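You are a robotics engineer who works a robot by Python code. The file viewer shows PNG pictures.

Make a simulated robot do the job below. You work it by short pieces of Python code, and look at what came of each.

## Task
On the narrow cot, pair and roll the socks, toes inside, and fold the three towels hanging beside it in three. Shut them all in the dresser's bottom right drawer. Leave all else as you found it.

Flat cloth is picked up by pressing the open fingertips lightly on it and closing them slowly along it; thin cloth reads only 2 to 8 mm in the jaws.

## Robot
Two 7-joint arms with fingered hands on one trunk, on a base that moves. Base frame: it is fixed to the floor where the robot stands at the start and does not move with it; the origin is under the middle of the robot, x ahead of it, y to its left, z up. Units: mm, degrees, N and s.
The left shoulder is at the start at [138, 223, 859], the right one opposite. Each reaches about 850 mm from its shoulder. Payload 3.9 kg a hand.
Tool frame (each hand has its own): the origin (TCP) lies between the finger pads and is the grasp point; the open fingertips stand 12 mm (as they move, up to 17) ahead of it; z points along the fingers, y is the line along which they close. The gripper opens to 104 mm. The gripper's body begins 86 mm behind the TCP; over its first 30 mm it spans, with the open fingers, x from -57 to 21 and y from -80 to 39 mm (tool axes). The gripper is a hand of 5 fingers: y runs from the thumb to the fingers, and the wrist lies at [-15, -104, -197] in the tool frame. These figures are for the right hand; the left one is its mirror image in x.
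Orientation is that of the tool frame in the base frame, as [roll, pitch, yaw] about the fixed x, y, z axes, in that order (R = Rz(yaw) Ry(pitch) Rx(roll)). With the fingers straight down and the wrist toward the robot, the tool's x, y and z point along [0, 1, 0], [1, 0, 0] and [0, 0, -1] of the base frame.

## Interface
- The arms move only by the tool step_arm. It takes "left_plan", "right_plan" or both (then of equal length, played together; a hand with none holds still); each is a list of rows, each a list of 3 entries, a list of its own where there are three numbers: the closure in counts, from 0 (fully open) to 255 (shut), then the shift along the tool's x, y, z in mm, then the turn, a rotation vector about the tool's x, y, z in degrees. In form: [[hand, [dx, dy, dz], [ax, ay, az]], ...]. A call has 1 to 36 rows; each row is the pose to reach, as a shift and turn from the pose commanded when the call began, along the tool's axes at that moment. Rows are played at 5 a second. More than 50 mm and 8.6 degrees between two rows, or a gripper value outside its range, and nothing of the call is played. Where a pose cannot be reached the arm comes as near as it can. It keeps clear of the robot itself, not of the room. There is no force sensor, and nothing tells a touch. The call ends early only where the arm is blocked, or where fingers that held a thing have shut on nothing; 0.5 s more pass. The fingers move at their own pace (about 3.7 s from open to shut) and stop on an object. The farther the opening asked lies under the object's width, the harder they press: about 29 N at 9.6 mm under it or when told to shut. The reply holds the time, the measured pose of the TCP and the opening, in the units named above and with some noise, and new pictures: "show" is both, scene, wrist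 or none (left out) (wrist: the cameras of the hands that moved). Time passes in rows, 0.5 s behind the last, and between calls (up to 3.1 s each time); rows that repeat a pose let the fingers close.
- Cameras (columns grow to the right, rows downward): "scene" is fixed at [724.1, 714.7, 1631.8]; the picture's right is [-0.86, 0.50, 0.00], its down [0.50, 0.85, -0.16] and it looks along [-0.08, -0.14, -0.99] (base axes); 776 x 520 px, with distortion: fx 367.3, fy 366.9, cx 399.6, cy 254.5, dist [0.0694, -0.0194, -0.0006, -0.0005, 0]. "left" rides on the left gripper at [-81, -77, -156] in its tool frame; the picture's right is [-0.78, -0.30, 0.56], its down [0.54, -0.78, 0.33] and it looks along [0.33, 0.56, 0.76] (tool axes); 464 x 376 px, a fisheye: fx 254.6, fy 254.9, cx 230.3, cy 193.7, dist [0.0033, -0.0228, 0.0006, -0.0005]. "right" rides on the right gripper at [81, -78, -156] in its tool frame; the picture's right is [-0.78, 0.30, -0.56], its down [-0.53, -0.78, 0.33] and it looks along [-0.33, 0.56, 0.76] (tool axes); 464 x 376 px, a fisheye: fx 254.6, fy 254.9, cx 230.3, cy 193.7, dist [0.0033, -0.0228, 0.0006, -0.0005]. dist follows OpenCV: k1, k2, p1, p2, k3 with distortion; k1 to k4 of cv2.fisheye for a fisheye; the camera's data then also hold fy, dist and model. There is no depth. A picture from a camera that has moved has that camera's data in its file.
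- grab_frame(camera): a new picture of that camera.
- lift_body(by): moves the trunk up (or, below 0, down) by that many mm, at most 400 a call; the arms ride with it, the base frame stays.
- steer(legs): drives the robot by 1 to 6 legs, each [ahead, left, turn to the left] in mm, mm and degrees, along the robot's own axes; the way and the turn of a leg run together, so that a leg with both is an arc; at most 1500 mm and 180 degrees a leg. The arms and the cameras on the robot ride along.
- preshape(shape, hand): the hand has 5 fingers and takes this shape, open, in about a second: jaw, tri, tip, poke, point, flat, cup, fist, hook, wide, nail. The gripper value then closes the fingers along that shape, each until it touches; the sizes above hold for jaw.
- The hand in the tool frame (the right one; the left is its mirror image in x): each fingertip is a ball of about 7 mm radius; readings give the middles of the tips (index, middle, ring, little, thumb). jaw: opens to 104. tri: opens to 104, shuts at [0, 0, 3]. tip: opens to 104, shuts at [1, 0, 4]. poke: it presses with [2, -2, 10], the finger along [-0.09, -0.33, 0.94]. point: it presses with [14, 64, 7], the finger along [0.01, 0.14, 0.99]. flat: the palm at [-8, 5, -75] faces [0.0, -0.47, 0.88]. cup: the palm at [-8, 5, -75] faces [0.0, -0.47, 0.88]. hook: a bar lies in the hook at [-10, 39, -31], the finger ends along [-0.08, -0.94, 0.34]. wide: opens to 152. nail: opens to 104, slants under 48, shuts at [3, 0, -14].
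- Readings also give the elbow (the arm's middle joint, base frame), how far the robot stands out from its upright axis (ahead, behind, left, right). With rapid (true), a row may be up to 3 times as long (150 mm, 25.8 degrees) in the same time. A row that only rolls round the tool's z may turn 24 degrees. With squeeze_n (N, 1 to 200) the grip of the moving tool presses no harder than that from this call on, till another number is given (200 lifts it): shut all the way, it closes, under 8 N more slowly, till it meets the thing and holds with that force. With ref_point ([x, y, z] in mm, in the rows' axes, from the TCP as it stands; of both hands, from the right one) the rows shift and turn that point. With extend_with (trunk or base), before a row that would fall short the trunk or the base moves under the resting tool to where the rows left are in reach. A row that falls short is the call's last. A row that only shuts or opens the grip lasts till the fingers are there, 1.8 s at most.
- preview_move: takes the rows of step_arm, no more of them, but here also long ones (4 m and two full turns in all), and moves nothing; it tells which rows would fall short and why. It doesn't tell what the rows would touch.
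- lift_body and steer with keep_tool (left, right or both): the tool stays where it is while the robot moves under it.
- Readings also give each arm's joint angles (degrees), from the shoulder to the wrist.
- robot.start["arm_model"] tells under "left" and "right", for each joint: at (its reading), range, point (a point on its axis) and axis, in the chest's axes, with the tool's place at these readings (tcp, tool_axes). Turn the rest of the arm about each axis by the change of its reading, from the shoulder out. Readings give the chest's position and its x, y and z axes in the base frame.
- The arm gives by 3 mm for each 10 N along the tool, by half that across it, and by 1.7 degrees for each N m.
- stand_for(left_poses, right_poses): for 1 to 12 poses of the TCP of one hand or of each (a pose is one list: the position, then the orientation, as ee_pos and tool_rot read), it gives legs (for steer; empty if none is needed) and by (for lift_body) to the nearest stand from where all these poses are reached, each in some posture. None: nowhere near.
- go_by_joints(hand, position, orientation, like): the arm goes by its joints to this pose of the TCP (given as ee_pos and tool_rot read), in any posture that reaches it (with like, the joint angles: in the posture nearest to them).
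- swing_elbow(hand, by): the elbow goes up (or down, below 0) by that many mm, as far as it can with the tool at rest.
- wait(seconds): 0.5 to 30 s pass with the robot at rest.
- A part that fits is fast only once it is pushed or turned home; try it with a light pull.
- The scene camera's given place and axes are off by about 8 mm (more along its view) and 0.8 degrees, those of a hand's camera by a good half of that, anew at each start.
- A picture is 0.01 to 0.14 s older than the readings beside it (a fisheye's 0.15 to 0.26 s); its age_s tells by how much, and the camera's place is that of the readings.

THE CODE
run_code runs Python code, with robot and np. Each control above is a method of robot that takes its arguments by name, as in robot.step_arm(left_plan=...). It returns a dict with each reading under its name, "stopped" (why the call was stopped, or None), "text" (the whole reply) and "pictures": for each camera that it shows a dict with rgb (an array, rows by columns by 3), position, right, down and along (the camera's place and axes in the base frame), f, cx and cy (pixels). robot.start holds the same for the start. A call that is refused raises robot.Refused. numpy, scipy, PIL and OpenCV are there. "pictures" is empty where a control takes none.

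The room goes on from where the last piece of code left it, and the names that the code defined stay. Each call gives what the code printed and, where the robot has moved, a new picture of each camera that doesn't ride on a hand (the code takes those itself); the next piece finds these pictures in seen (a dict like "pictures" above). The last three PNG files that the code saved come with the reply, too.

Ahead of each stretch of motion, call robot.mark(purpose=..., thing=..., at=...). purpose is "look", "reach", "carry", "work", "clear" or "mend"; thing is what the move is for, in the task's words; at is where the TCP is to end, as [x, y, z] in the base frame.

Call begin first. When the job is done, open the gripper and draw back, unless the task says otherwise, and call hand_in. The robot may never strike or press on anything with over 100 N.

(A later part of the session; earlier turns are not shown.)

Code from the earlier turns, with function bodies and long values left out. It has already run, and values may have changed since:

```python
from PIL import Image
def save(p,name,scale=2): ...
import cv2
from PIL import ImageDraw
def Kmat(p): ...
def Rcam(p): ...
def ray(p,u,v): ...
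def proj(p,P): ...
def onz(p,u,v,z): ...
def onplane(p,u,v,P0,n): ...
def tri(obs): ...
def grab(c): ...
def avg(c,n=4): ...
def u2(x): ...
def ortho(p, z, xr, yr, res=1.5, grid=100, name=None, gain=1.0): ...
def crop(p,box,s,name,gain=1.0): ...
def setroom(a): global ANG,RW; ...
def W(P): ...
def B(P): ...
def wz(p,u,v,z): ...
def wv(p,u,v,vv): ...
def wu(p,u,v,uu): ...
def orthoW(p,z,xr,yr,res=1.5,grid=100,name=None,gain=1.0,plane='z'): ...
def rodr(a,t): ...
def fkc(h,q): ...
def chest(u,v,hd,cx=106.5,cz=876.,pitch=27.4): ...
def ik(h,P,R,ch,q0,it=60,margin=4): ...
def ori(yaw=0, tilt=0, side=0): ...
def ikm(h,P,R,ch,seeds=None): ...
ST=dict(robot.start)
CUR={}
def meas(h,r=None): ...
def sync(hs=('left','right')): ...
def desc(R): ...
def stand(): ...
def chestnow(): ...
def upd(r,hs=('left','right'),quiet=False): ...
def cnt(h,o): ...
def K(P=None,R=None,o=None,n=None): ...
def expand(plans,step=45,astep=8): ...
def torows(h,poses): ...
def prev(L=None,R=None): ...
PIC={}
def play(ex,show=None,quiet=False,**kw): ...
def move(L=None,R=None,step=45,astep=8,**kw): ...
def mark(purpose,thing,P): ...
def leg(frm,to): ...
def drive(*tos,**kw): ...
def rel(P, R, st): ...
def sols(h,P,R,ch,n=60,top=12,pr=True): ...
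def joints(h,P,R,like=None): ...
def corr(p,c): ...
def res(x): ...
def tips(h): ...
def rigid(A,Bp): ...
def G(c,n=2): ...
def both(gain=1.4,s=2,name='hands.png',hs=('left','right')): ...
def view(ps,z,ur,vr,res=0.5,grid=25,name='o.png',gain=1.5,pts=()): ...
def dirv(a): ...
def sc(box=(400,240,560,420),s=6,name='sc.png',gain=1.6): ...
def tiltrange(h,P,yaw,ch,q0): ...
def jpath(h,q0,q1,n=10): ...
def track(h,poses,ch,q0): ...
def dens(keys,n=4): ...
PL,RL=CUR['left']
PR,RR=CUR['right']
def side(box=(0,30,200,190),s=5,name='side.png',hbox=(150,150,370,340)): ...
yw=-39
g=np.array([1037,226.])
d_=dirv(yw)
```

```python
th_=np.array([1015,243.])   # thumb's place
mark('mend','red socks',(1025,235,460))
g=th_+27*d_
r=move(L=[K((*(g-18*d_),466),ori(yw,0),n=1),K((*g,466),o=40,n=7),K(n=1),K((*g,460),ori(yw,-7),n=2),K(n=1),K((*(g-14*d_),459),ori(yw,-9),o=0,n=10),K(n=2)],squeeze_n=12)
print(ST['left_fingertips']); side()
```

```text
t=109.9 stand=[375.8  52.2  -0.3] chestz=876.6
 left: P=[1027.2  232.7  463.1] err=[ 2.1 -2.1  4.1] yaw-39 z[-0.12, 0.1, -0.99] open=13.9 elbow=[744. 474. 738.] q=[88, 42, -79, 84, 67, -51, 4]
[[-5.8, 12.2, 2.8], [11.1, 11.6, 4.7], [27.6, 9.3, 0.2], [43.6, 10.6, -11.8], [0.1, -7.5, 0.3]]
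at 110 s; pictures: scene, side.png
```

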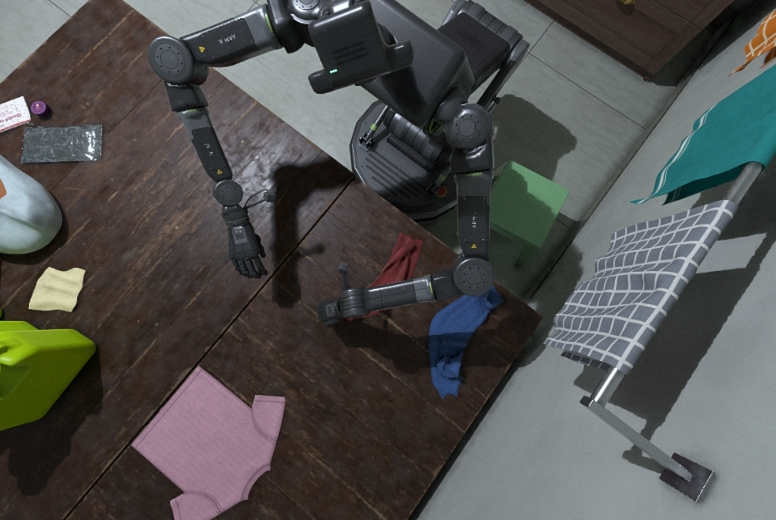

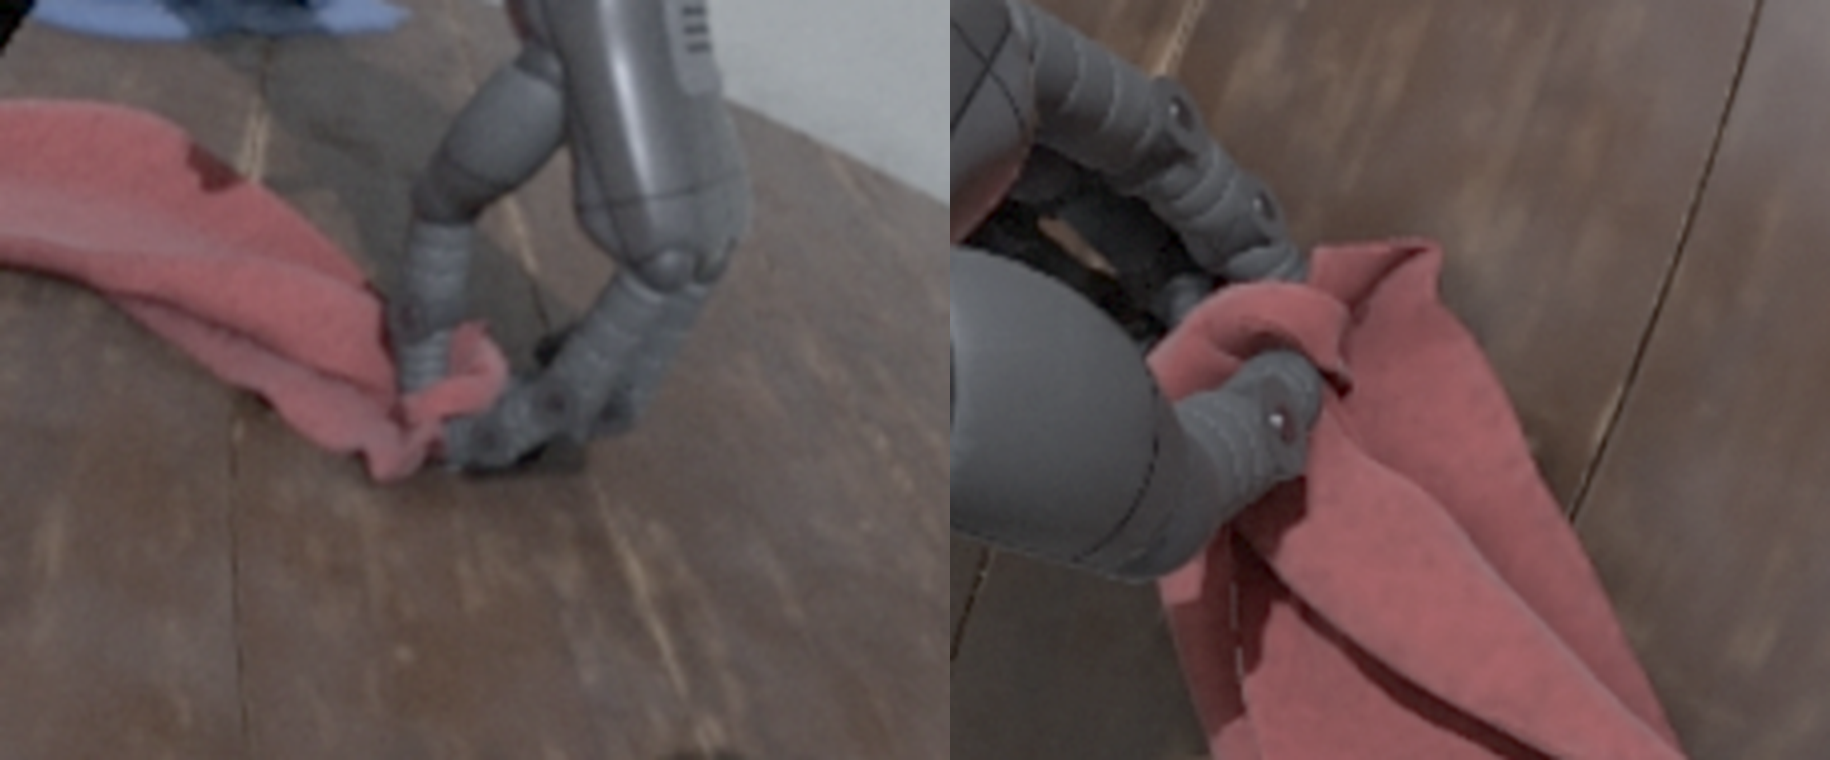

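```python
p0=meas('left')[0][:2]
def arc(p0,yw,seq): return [K((*(p0-s*dirv(yw)),z),ori(yw,t)) for s,z,t in seq]
mark('work','red socks',(*(p0-48*d_),487))
r=move(L=arc(p0,yw,[(2,480,8),(12,494,28),(30,495,44),(48,487,52)]),step=15)
side()
```

```text
t=112.5 stand=[375.8  52.2  -0.3] chestz=875.8
 left: P=[989.9 262.3 486.9] err=[-0.  -0.7 -0.1] yaw-39 z[0.61, -0.5, -0.61] open=7.7 elbow=[613. 542. 699.] q=[56, 59, -70, 90, 50, 32, 6]
at 112 s; pictures: scene, side.png
```

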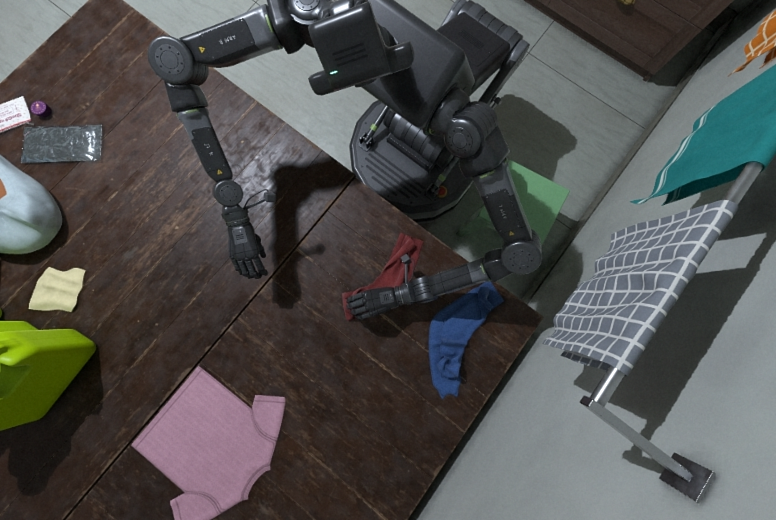

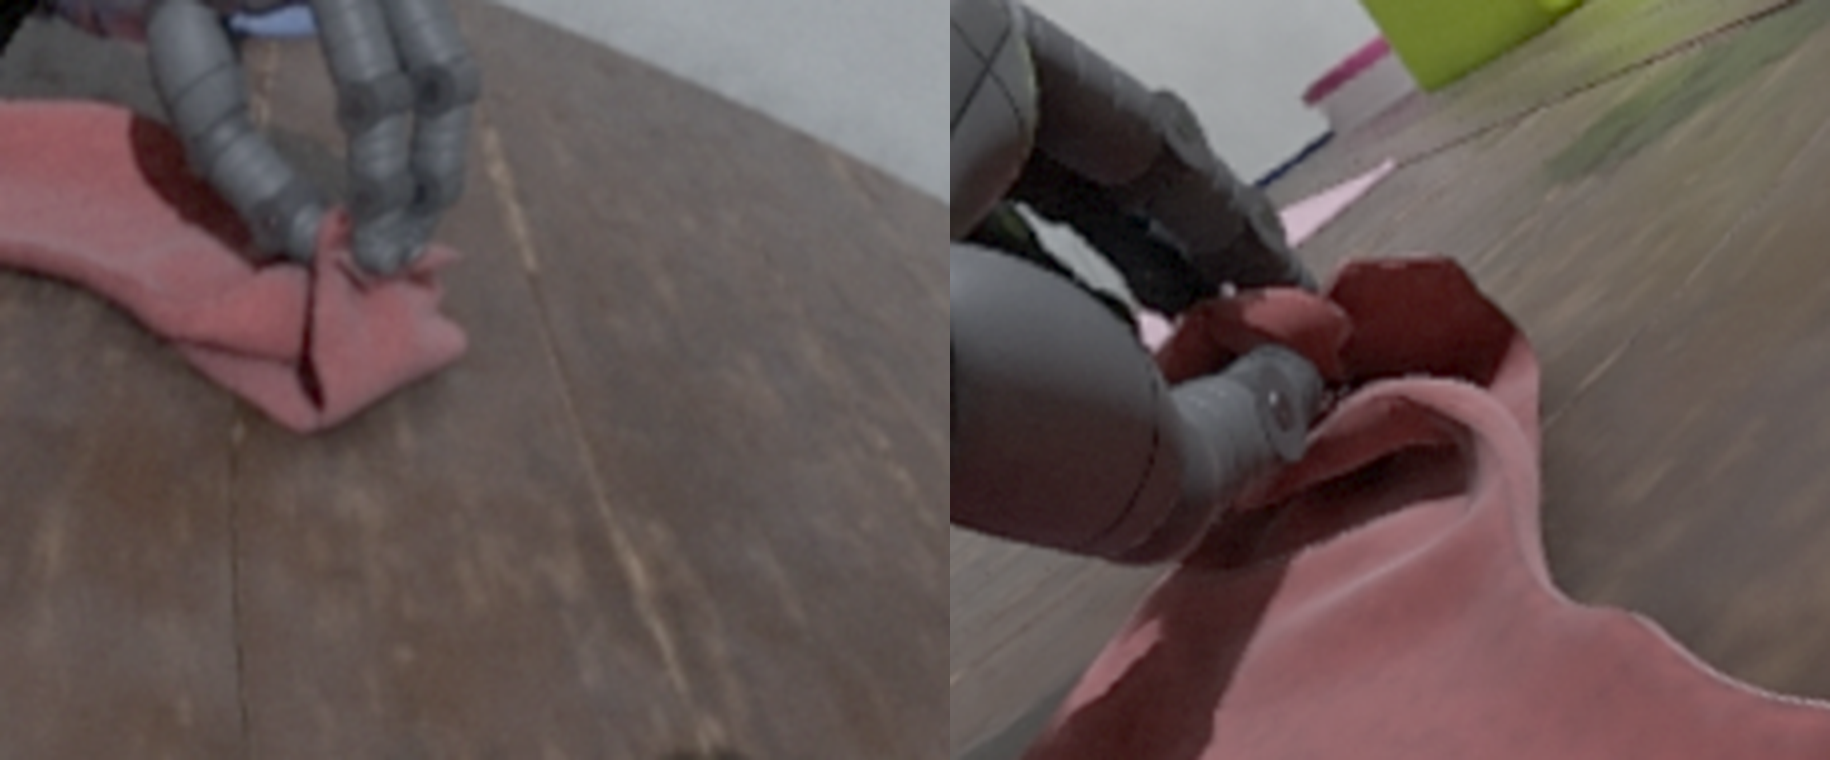

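```python
def release(p,z,yw,t,o=24,back=45,up=10):
    R=ori(yw,t); P=np.array([*p,z]); P1=P+R[:,1]*(o-10)*0.3
    return [K(P1,o=o,n=3),K(P1-R[:,2]*back+[0,0,up],n=3)]
p1=p0-60*d_
r=move(L=arc(p0,yw,[(60,479,48)])+release(p1,479,yw,48)+[K((*(p0-65*d_),535),ori(yw,15),44)],step=20)
side(hbox=(150,130,400,376))
view([PIC['left'],PIC['right']],465,(850,1070),(170,420),0.3,25,gain=1.9)
```

```text
t=115.4 stand=[375.8  52.2  -0.3] chestz=875.8
 left: P=[976.3 273.3 534.6] err=[-0.4 -0.4 -0.4] yaw-39 z[0.2, -0.16, -0.97] open=43.2 elbow=[634. 564. 765.] q=[76, 66, -69, 109, 63, -27, 7]
at 115 s; pictures: scene, side.png, o.png
```

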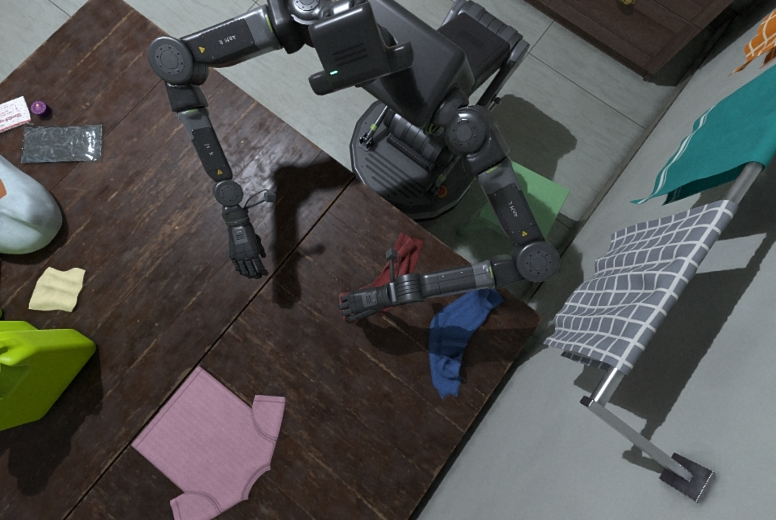

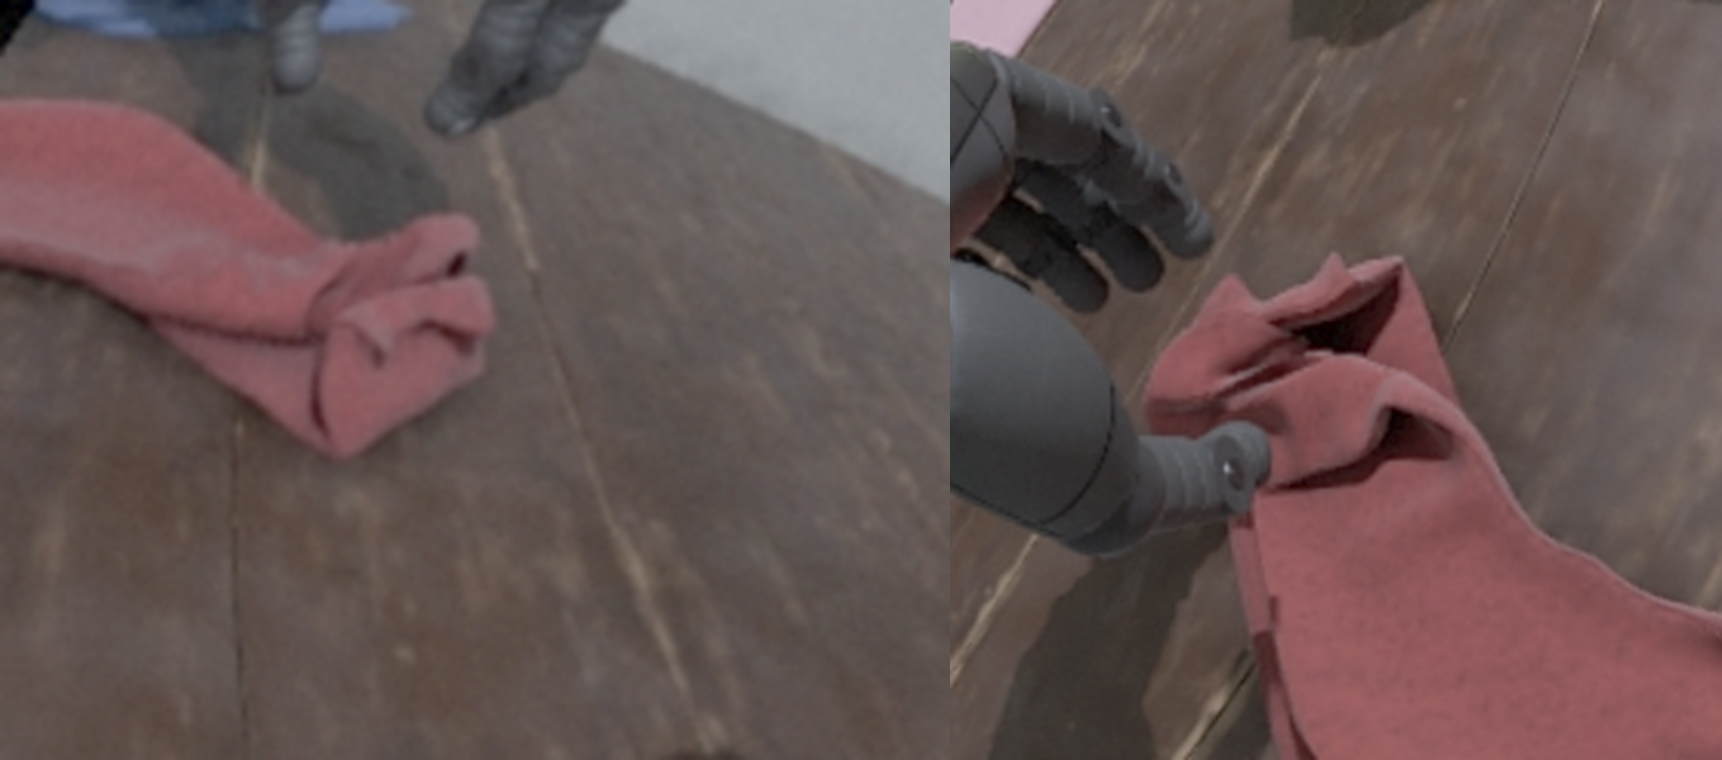

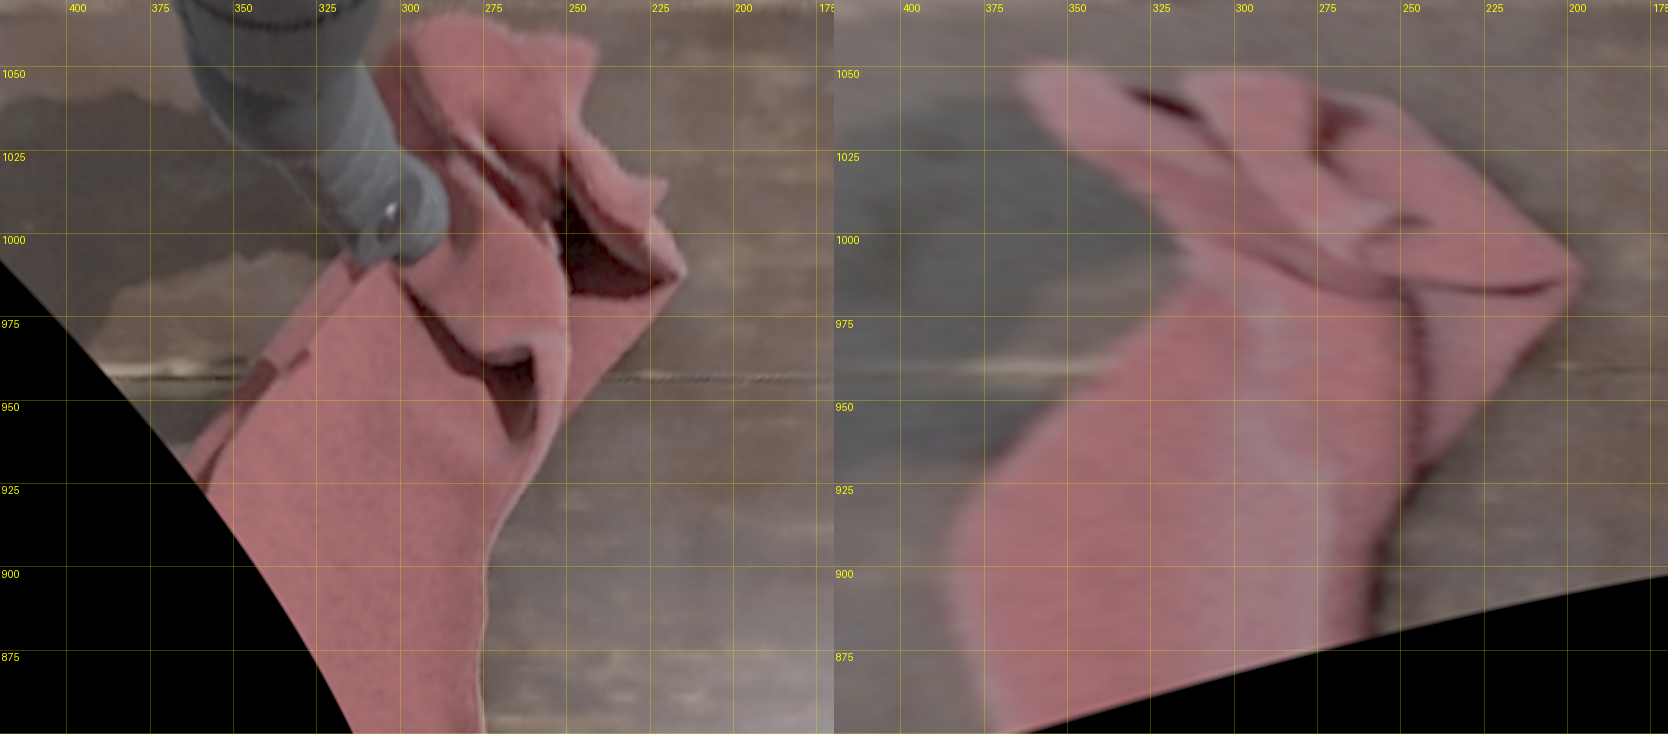

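```python
def sp(a,b,box=(0,30,200,190),hbox=(150,130,400,376)):
    s1=760/(box[3]-box[1]); w=int((box[2]-box[0])*s1); s2=760/(hbox[3]-hbox[1])
    X,e_=tri([(PIC['right'],box[0]+(a[0]+.5)/s1-.5,box[1]+(a[1]+.5)/s1-.5),(PIC['left'],hbox[0]+(b[0]-w+.5)/s2-.5,hbox[1]+(b[1]+.5)/s2-.5)])
    return W(X),e_[0]
for nm,a,b in [('spikeA',(380,362),(1337,254)),('spikeB',(472,352),(1232,274)),('corner',(340,458),(1402,258)),('uptop',(450,215),(1170,345)),('apex',(470,282),(1250,310)),('edge',(150,322),(1465,420))]:
    X,e_=sp(a,b); print(nm,X,e_,'s=',round(float((p0-X[:2])@d_),1),'lat=',round(float((X[:2]-p0)@dirv(yw+90)),1))
```

```text
spikeA [999.3 224.5 478.5] 1.7 s= 16.5 lat= -23.9
spikeB [1032.9  244.   479.3] 4.4 s= 2.7 lat= 12.3
corner [994.4 211.  454.3] 0.9 s= 11.8 lat= -37.6
uptop [1016.5  277.3  503.1] 2.8 s= 36.3 lat= 27.9
apex [1019.9  254.5  488.6] 4.9 s= 19.4 lat= 12.3
edge [936.1 253.8 460.6] 4.7 s= 84.0 lat= -41.0
at 115 s; pictures: none, as the robot has not moved
```

```python
def byThumb(p0,yw,s,z,t,o,lat=0,n=None):
    R=ori(yw,t); T_=np.array([*(p0-s*dirv(yw)+lat*dirv(yw+90)),z]); return K(T_-R@np.array([0,-(o/2+7),3]),R,o,n)
mark('work','red socks',(*(p0-25*d_),468))
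r=move(L=[byThumb(p0,yw,10,520,12,46,5),byThumb(p0,yw,-12,490,12,46,5),byThumb(p0,yw,5,481,12,46,5),byThumb(p0,yw,32,479,10,46,5),byThumb(p0,yw,52,472,0,46,5),byThumb(p0,yw,56,467,-8,46,5)],step=14)
side(hbox=(150,130,400,376))
```

```text
t=119.4 stand=[375.8  52.2  -0.3] chestz=875.7
 left: P=[1010.5  252.5  466. ] err=[ 0.3 -0.4  0.2] yaw-39 z[-0.11, 0.09, -0.99] open=45.4 elbow=[723. 495. 735.] q=[85, 46, -75, 89, 66, -52, 4]
at 119 s; pictures: scene, side.png
```

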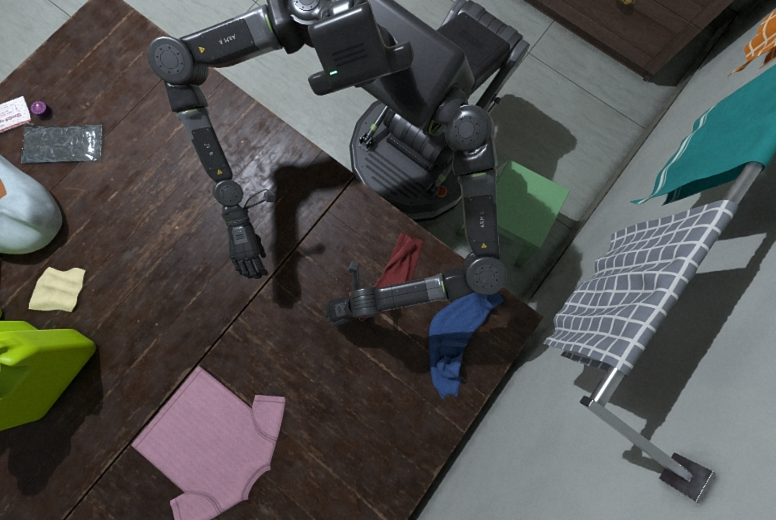

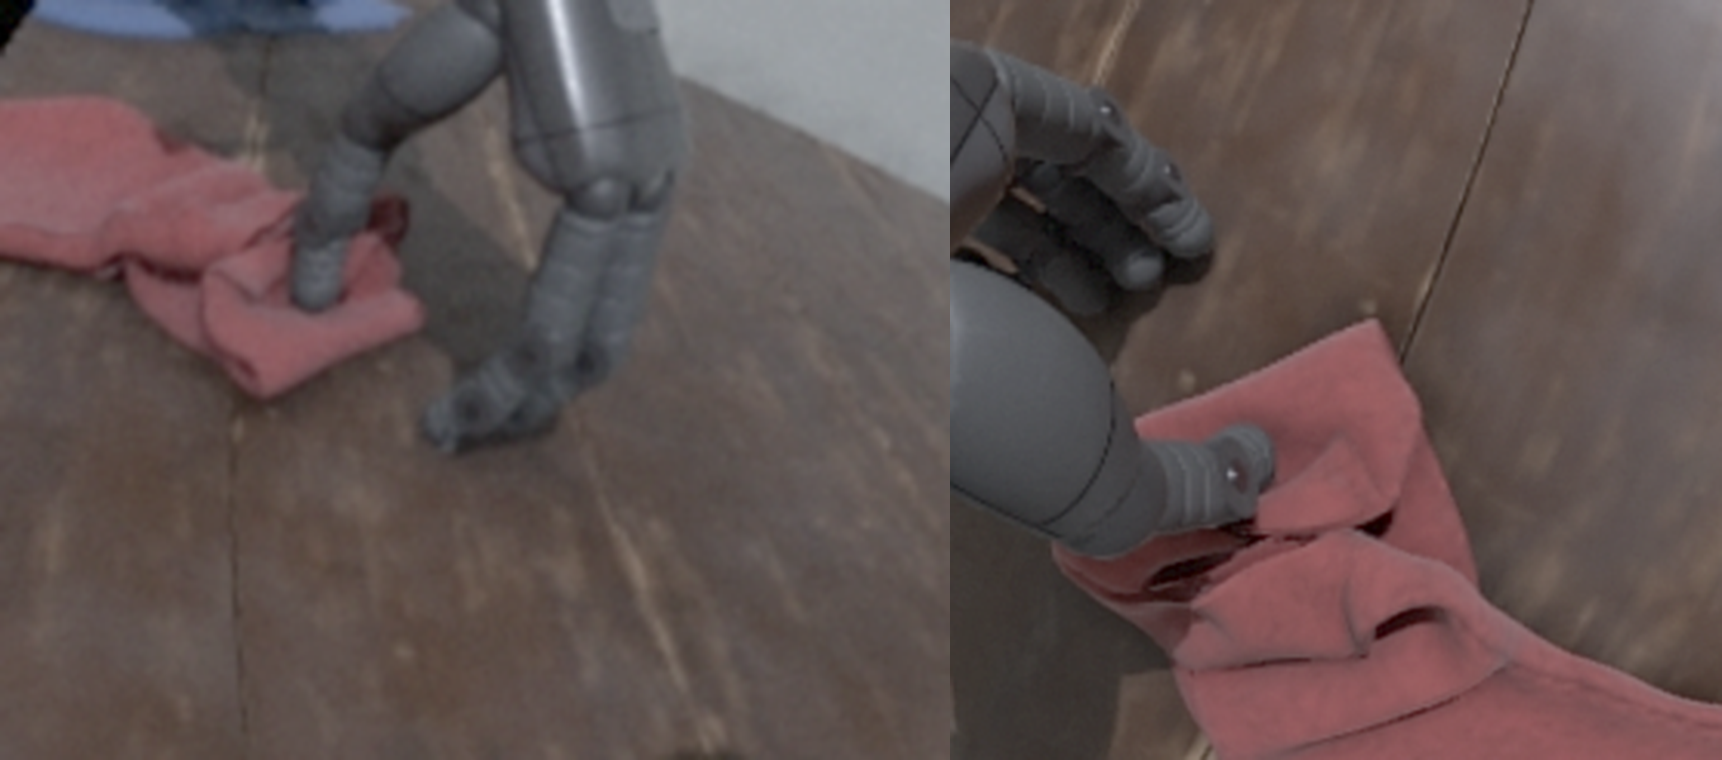

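```python
def sview(ps,z,p0,yw,sr=(-30,170),lr=(-80,80),res=0.25,name='o.png',gain=1.8,grid=20):
    ims=[]
    for p in ps:
        ss=np.arange(sr[0],sr[1],res); ls=np.arange(lr[1],lr[0],-res); S_,L_=np.meshgrid(ss,ls,indexing='ij')
        XY=np.array(p0)[None]-S_.ravel()[:,None]*dirv(yw)+L_.ravel()[:,None]*dirv(yw+90)
        uv=proj(p,B(np.c_[XY,np.full(len(XY),z)])).reshape(*S_.shape,2).astype(np.float32)
        im=cv2.remap(p['rgb'],uv[...,0],uv[...,1],cv2.INTER_CUBIC); im=(255*(im/255.)**(1/gain)).astype(np.uint8)
        I=Image.fromarray(im); d=ImageDraw.Draw(I,'RGBA')
        for s in np.arange(np.ceil(sr[0]/grid)*grid,sr[1],grid): y=(s-sr[0])/res; d.line([(0,y),(I.width,y)],fill=(255,255,0,50)); d.text((2,y),f's{int(s)}',fill='yellow')
        for l in np.arange(np.ceil(lr[0]/grid)*grid,lr[1],grid): x_=(lr[1]-l)/res; d.line([(x_,0),(x_,I.height)],fill=(255,255,0,50)); d.text((x_+2,2),f'{int(l)}',fill='yellow')
        ims.append(np.array(I))
    Image.fromarray(np.hstack(ims)).save(name)
sview([PIC['left'],PIC['right']],472,p0,yw)
for nm,a,b in [('corner',(265,397),(1372,320)),('apexR',(205,280),(1400,505)),('zfold',(112,262),(1510,662)),('hole',(150,255),(1430,615))]:
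    X,e_=sp(a,b); print(nm,X,e_,'s=',round(float((p0-X[:2])@d_),1),'lat=',round(float((X[:2]-p0)@dirv(yw+90)),1))
crop(PIC['left'],(130,200,400,376),5,'l.png',1.6)
```

```text
corner [973.1 232.1 455.3] 2.2 s= 41.6 lat= -34.6
apexR [947.2 265.4 468. ] 1.2 s= 82.7 lat= -24.9
zfold [912.9 291.2 454. ] 2.6 s= 125.7 lat= -26.5
hole [929.7 287.  460.9] 2.3 s= 109.9 lat= -19.2
at 119 s; pictures: o.png, l.png
```

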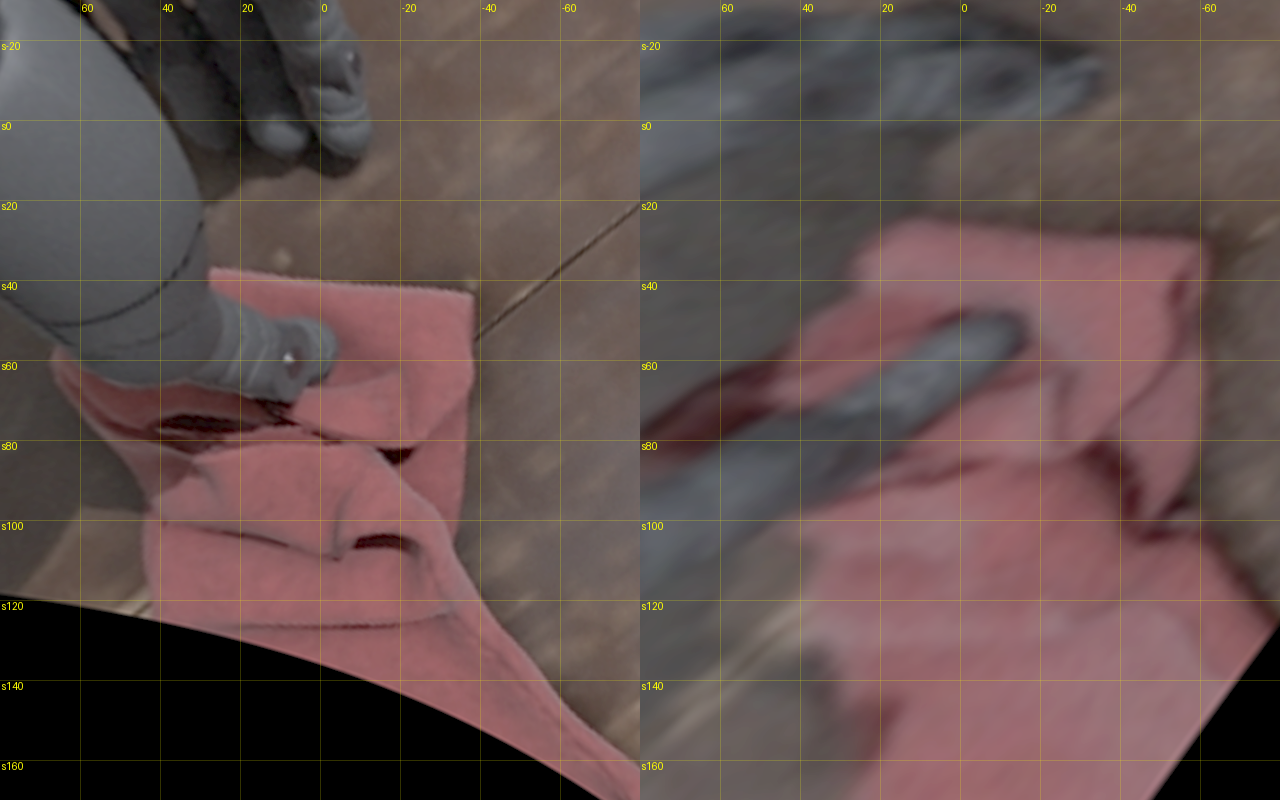

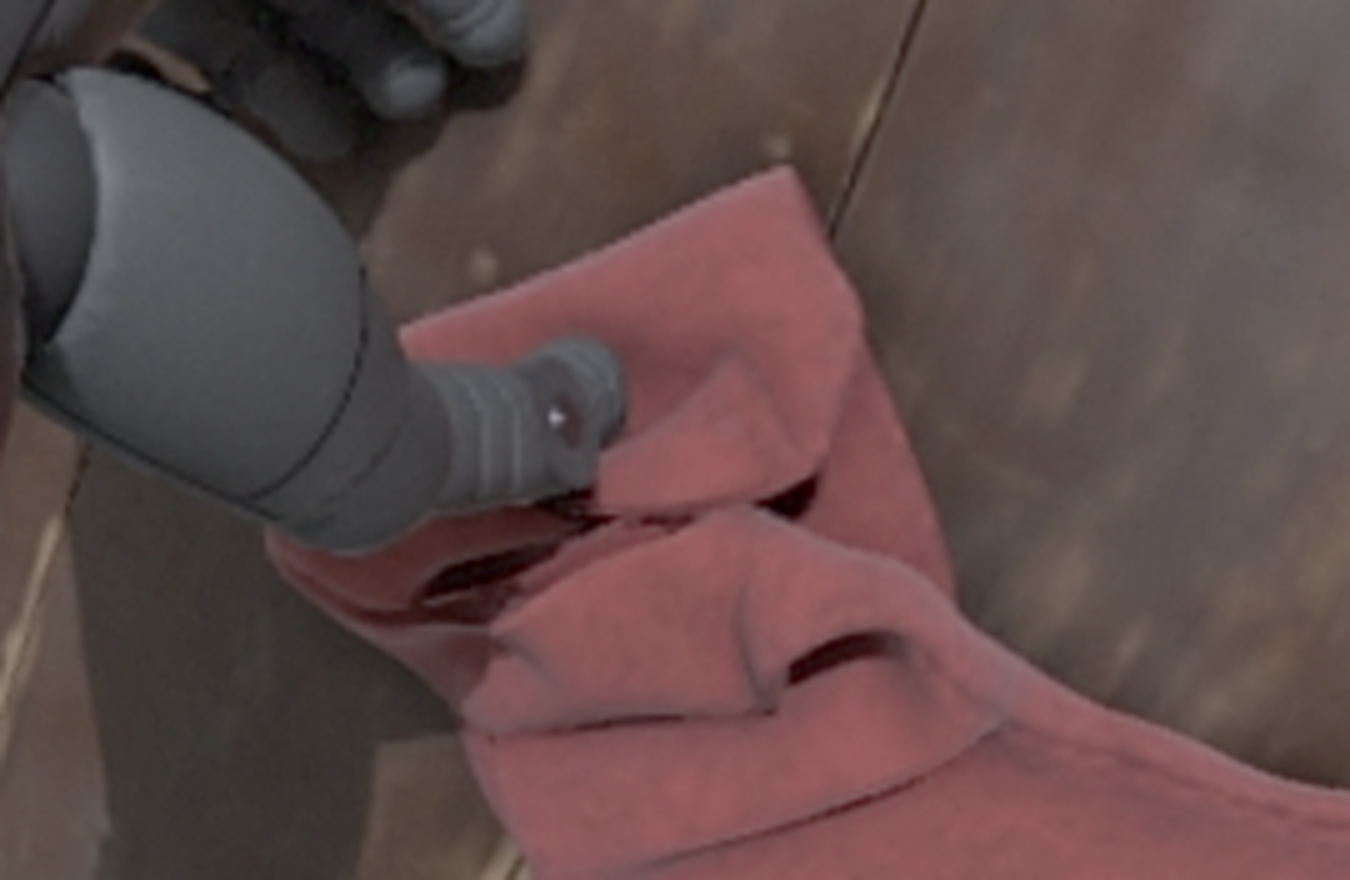

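```python
def at(p0,yw,s,lat,z,t,o=None,n=None,dy=0): return K((*(p0-s*dirv(yw)+lat*dirv(yw+90)),z),ori(yw+dy,t),o,n)
mark('work','red socks',(*(p0-66*d_),463))
r=move(L=[byThumb(p0,yw,60,488,-22,46,5),byThumb(p0,yw,88,490,-22,46,5),at(p0,yw,59,5,462,-7,46,n=3),K(n=1),at(p0,yw,68,5,461,-12,0,n=9),K(n=2)],step=14,squeeze_n=10)
print(ST['left_fingertips']); side(hbox=(150,130,400,376))
```

```text
t=123.9 stand=[375.8  52.2  -0.3] chestz=876.8
 left: P=[979.  277.8 463.6] err=[ 1.5 -1.7  2.6] yaw-39 z[-0.15, 0.13, -0.98] open=14.5 elbow=[705. 514. 744.] q=[85, 51, -76, 94, 67, -54, 4]
[[-5.6, 13.5, 2.8], [11.2, 13.7, 2.8], [28.7, 10.0, 0.5], [42.5, 11.6, -11.8], [-1.2, -7.7, 0.9]]
at 129 s; pictures: scene, side.png
```

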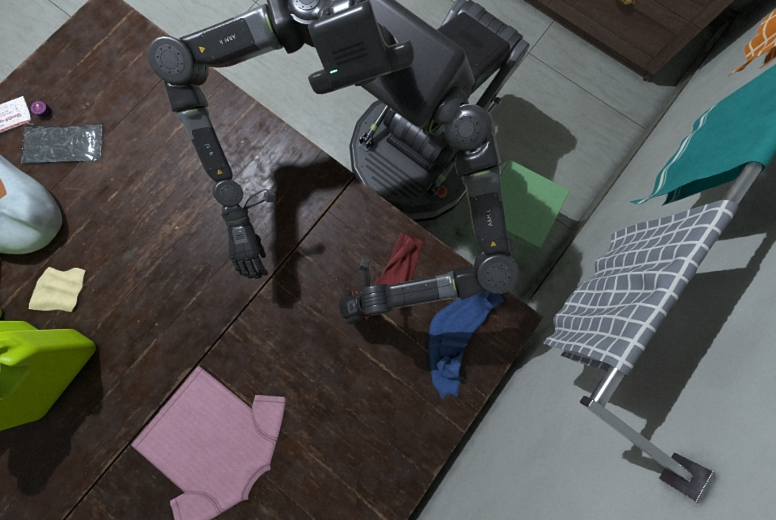

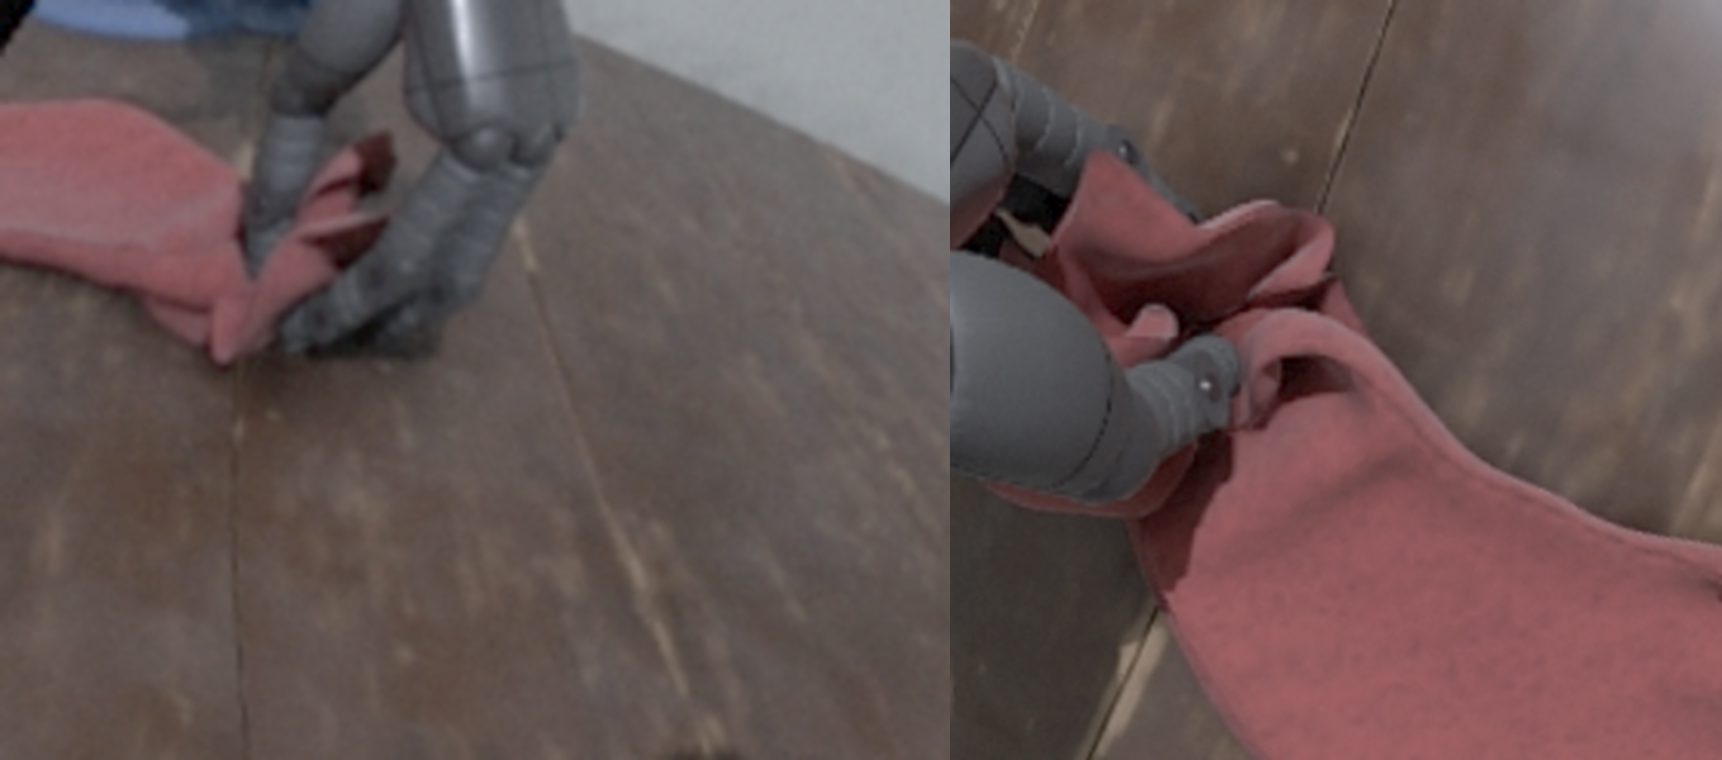

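```python
def byFinger(p0,yw,s,z,t,o,lat=0,n=None,oc=None):
    R=ori(yw,t); T_=np.array([*(p0-s*dirv(yw)+lat*dirv(yw+90)),z]); return K(T_-R@np.array([0,(o/2+7),4]),R,o if oc is None else oc,n)
mark('work','red socks',(*(p0-100*d_),470))
r=move(L=[at(p0,yw,66,5,478,8),at(p0,yw,76,5,488,32),at(p0,yw,92,5,486,42),at(p0,yw,102,4,477,34),at(p0,yw,103,4,470,24)],step=12)
side(box=(0,20,200,180),hbox=(150,130,400,376),name='a.png')
r=move(L=[byFinger(p0,yw,91,469,12,22,4,n=2),byFinger(p0,yw,91,468,-2,45,4,n=4),byFinger(p0,yw,91,468,-6,72,4,n=5),K(n=1)])
side(box=(0,20,200,180),hbox=(150,130,400,376))
```

```text
t=132.5 stand=[375.8  52.2  -0.3] chestz=876.9
 left: P=[950.5 299.9 472.3] err=[ 0.8 -0.8  2.3] yaw-39 z[0.32, -0.25, -0.91] open=0.0 elbow=[605. 573. 761.] q=[67, 70, -76, 104, 66, -1, -2]
t=135.5 stand=[375.8  52.2  -0.3] chestz=876.7
 left: P=[926.5 319.1 476.3] err=[ 0.4 -0.6 -0.2] yaw-39 z[-0.08, 0.06, -0.99] open=72.8 elbow=[638. 562. 768.] q=[78, 66, -74, 107, 68, -44, 3]
at 136 s; pictures: scene, a.png, side.png
```

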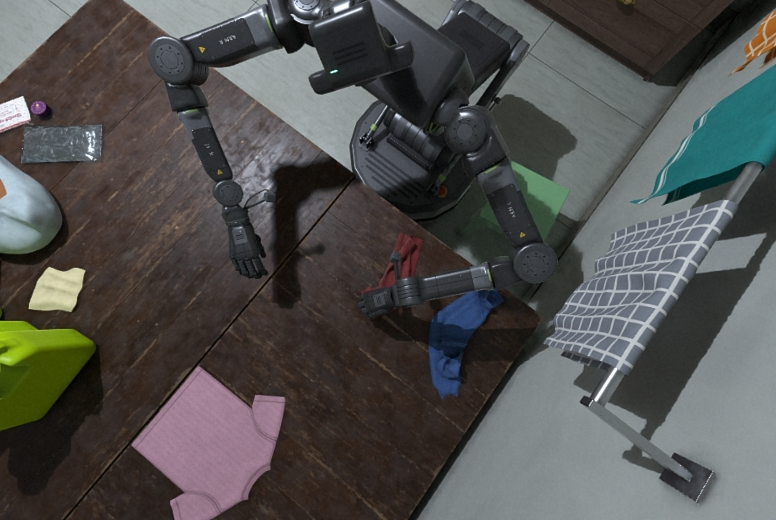

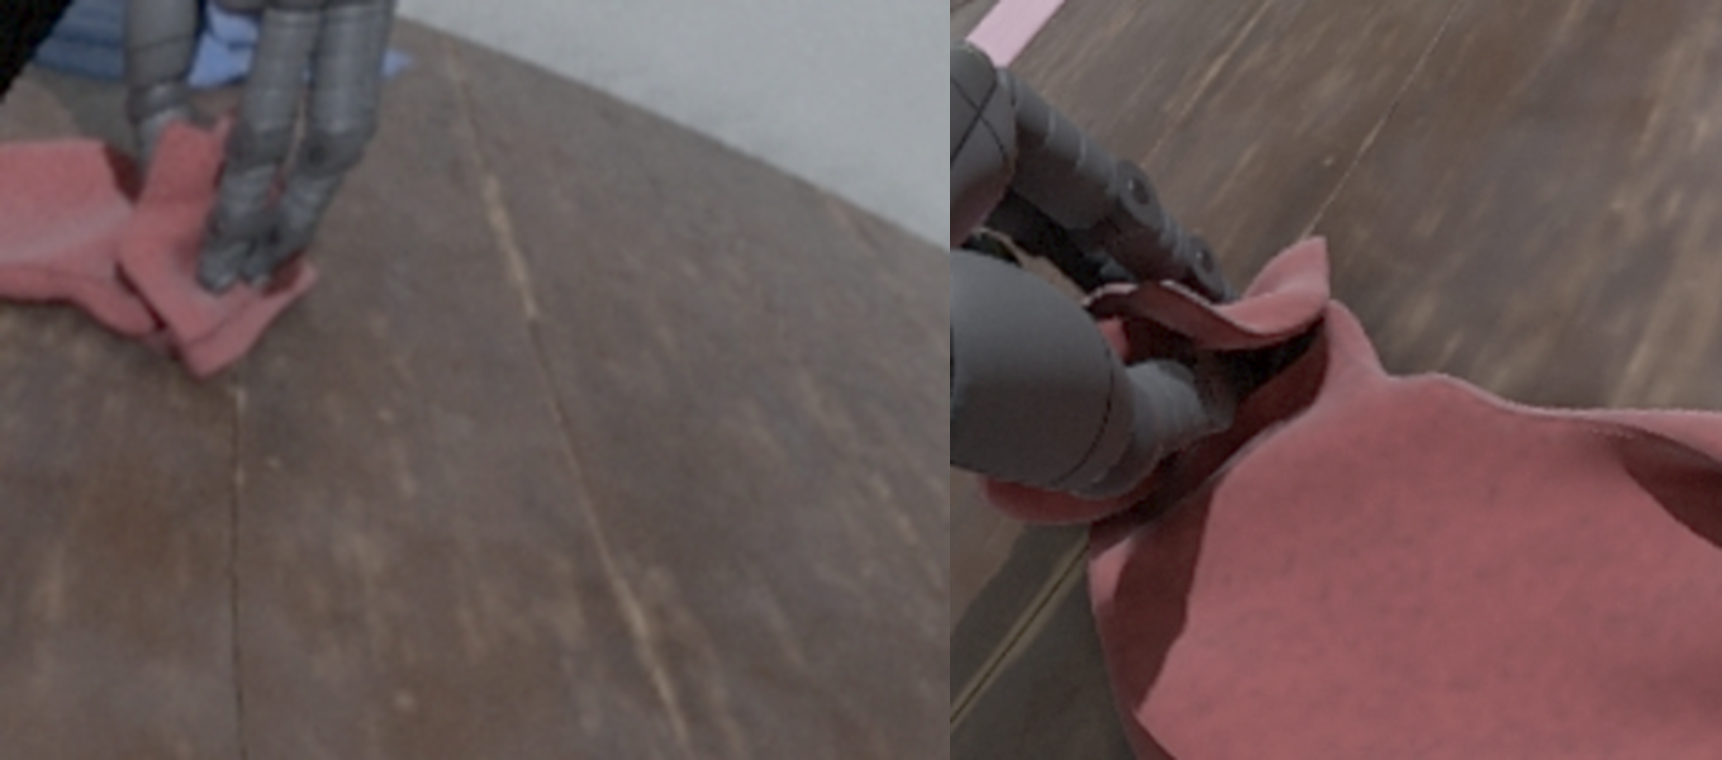

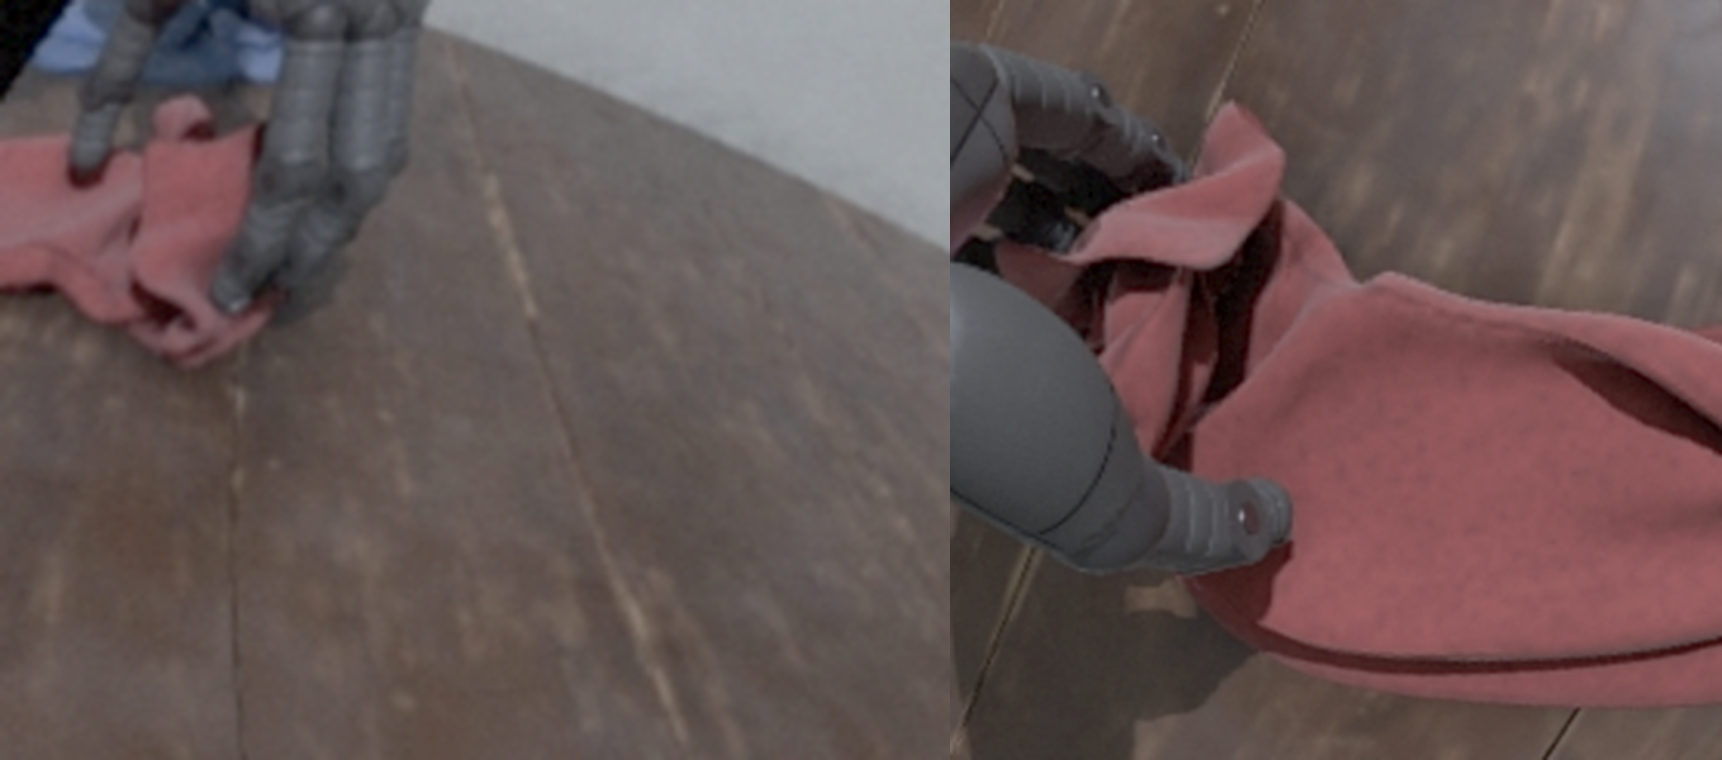

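```python
crop(PIC['left'],(140,140,330,320),6,'l.png',1.7)
crop(PIC['right'],(0,25,90,115),11,'r.png',1.7)
sc((320,220,440,340),8)
```

```text
at 136 s; pictures: l.png, r.png, sc.png
```

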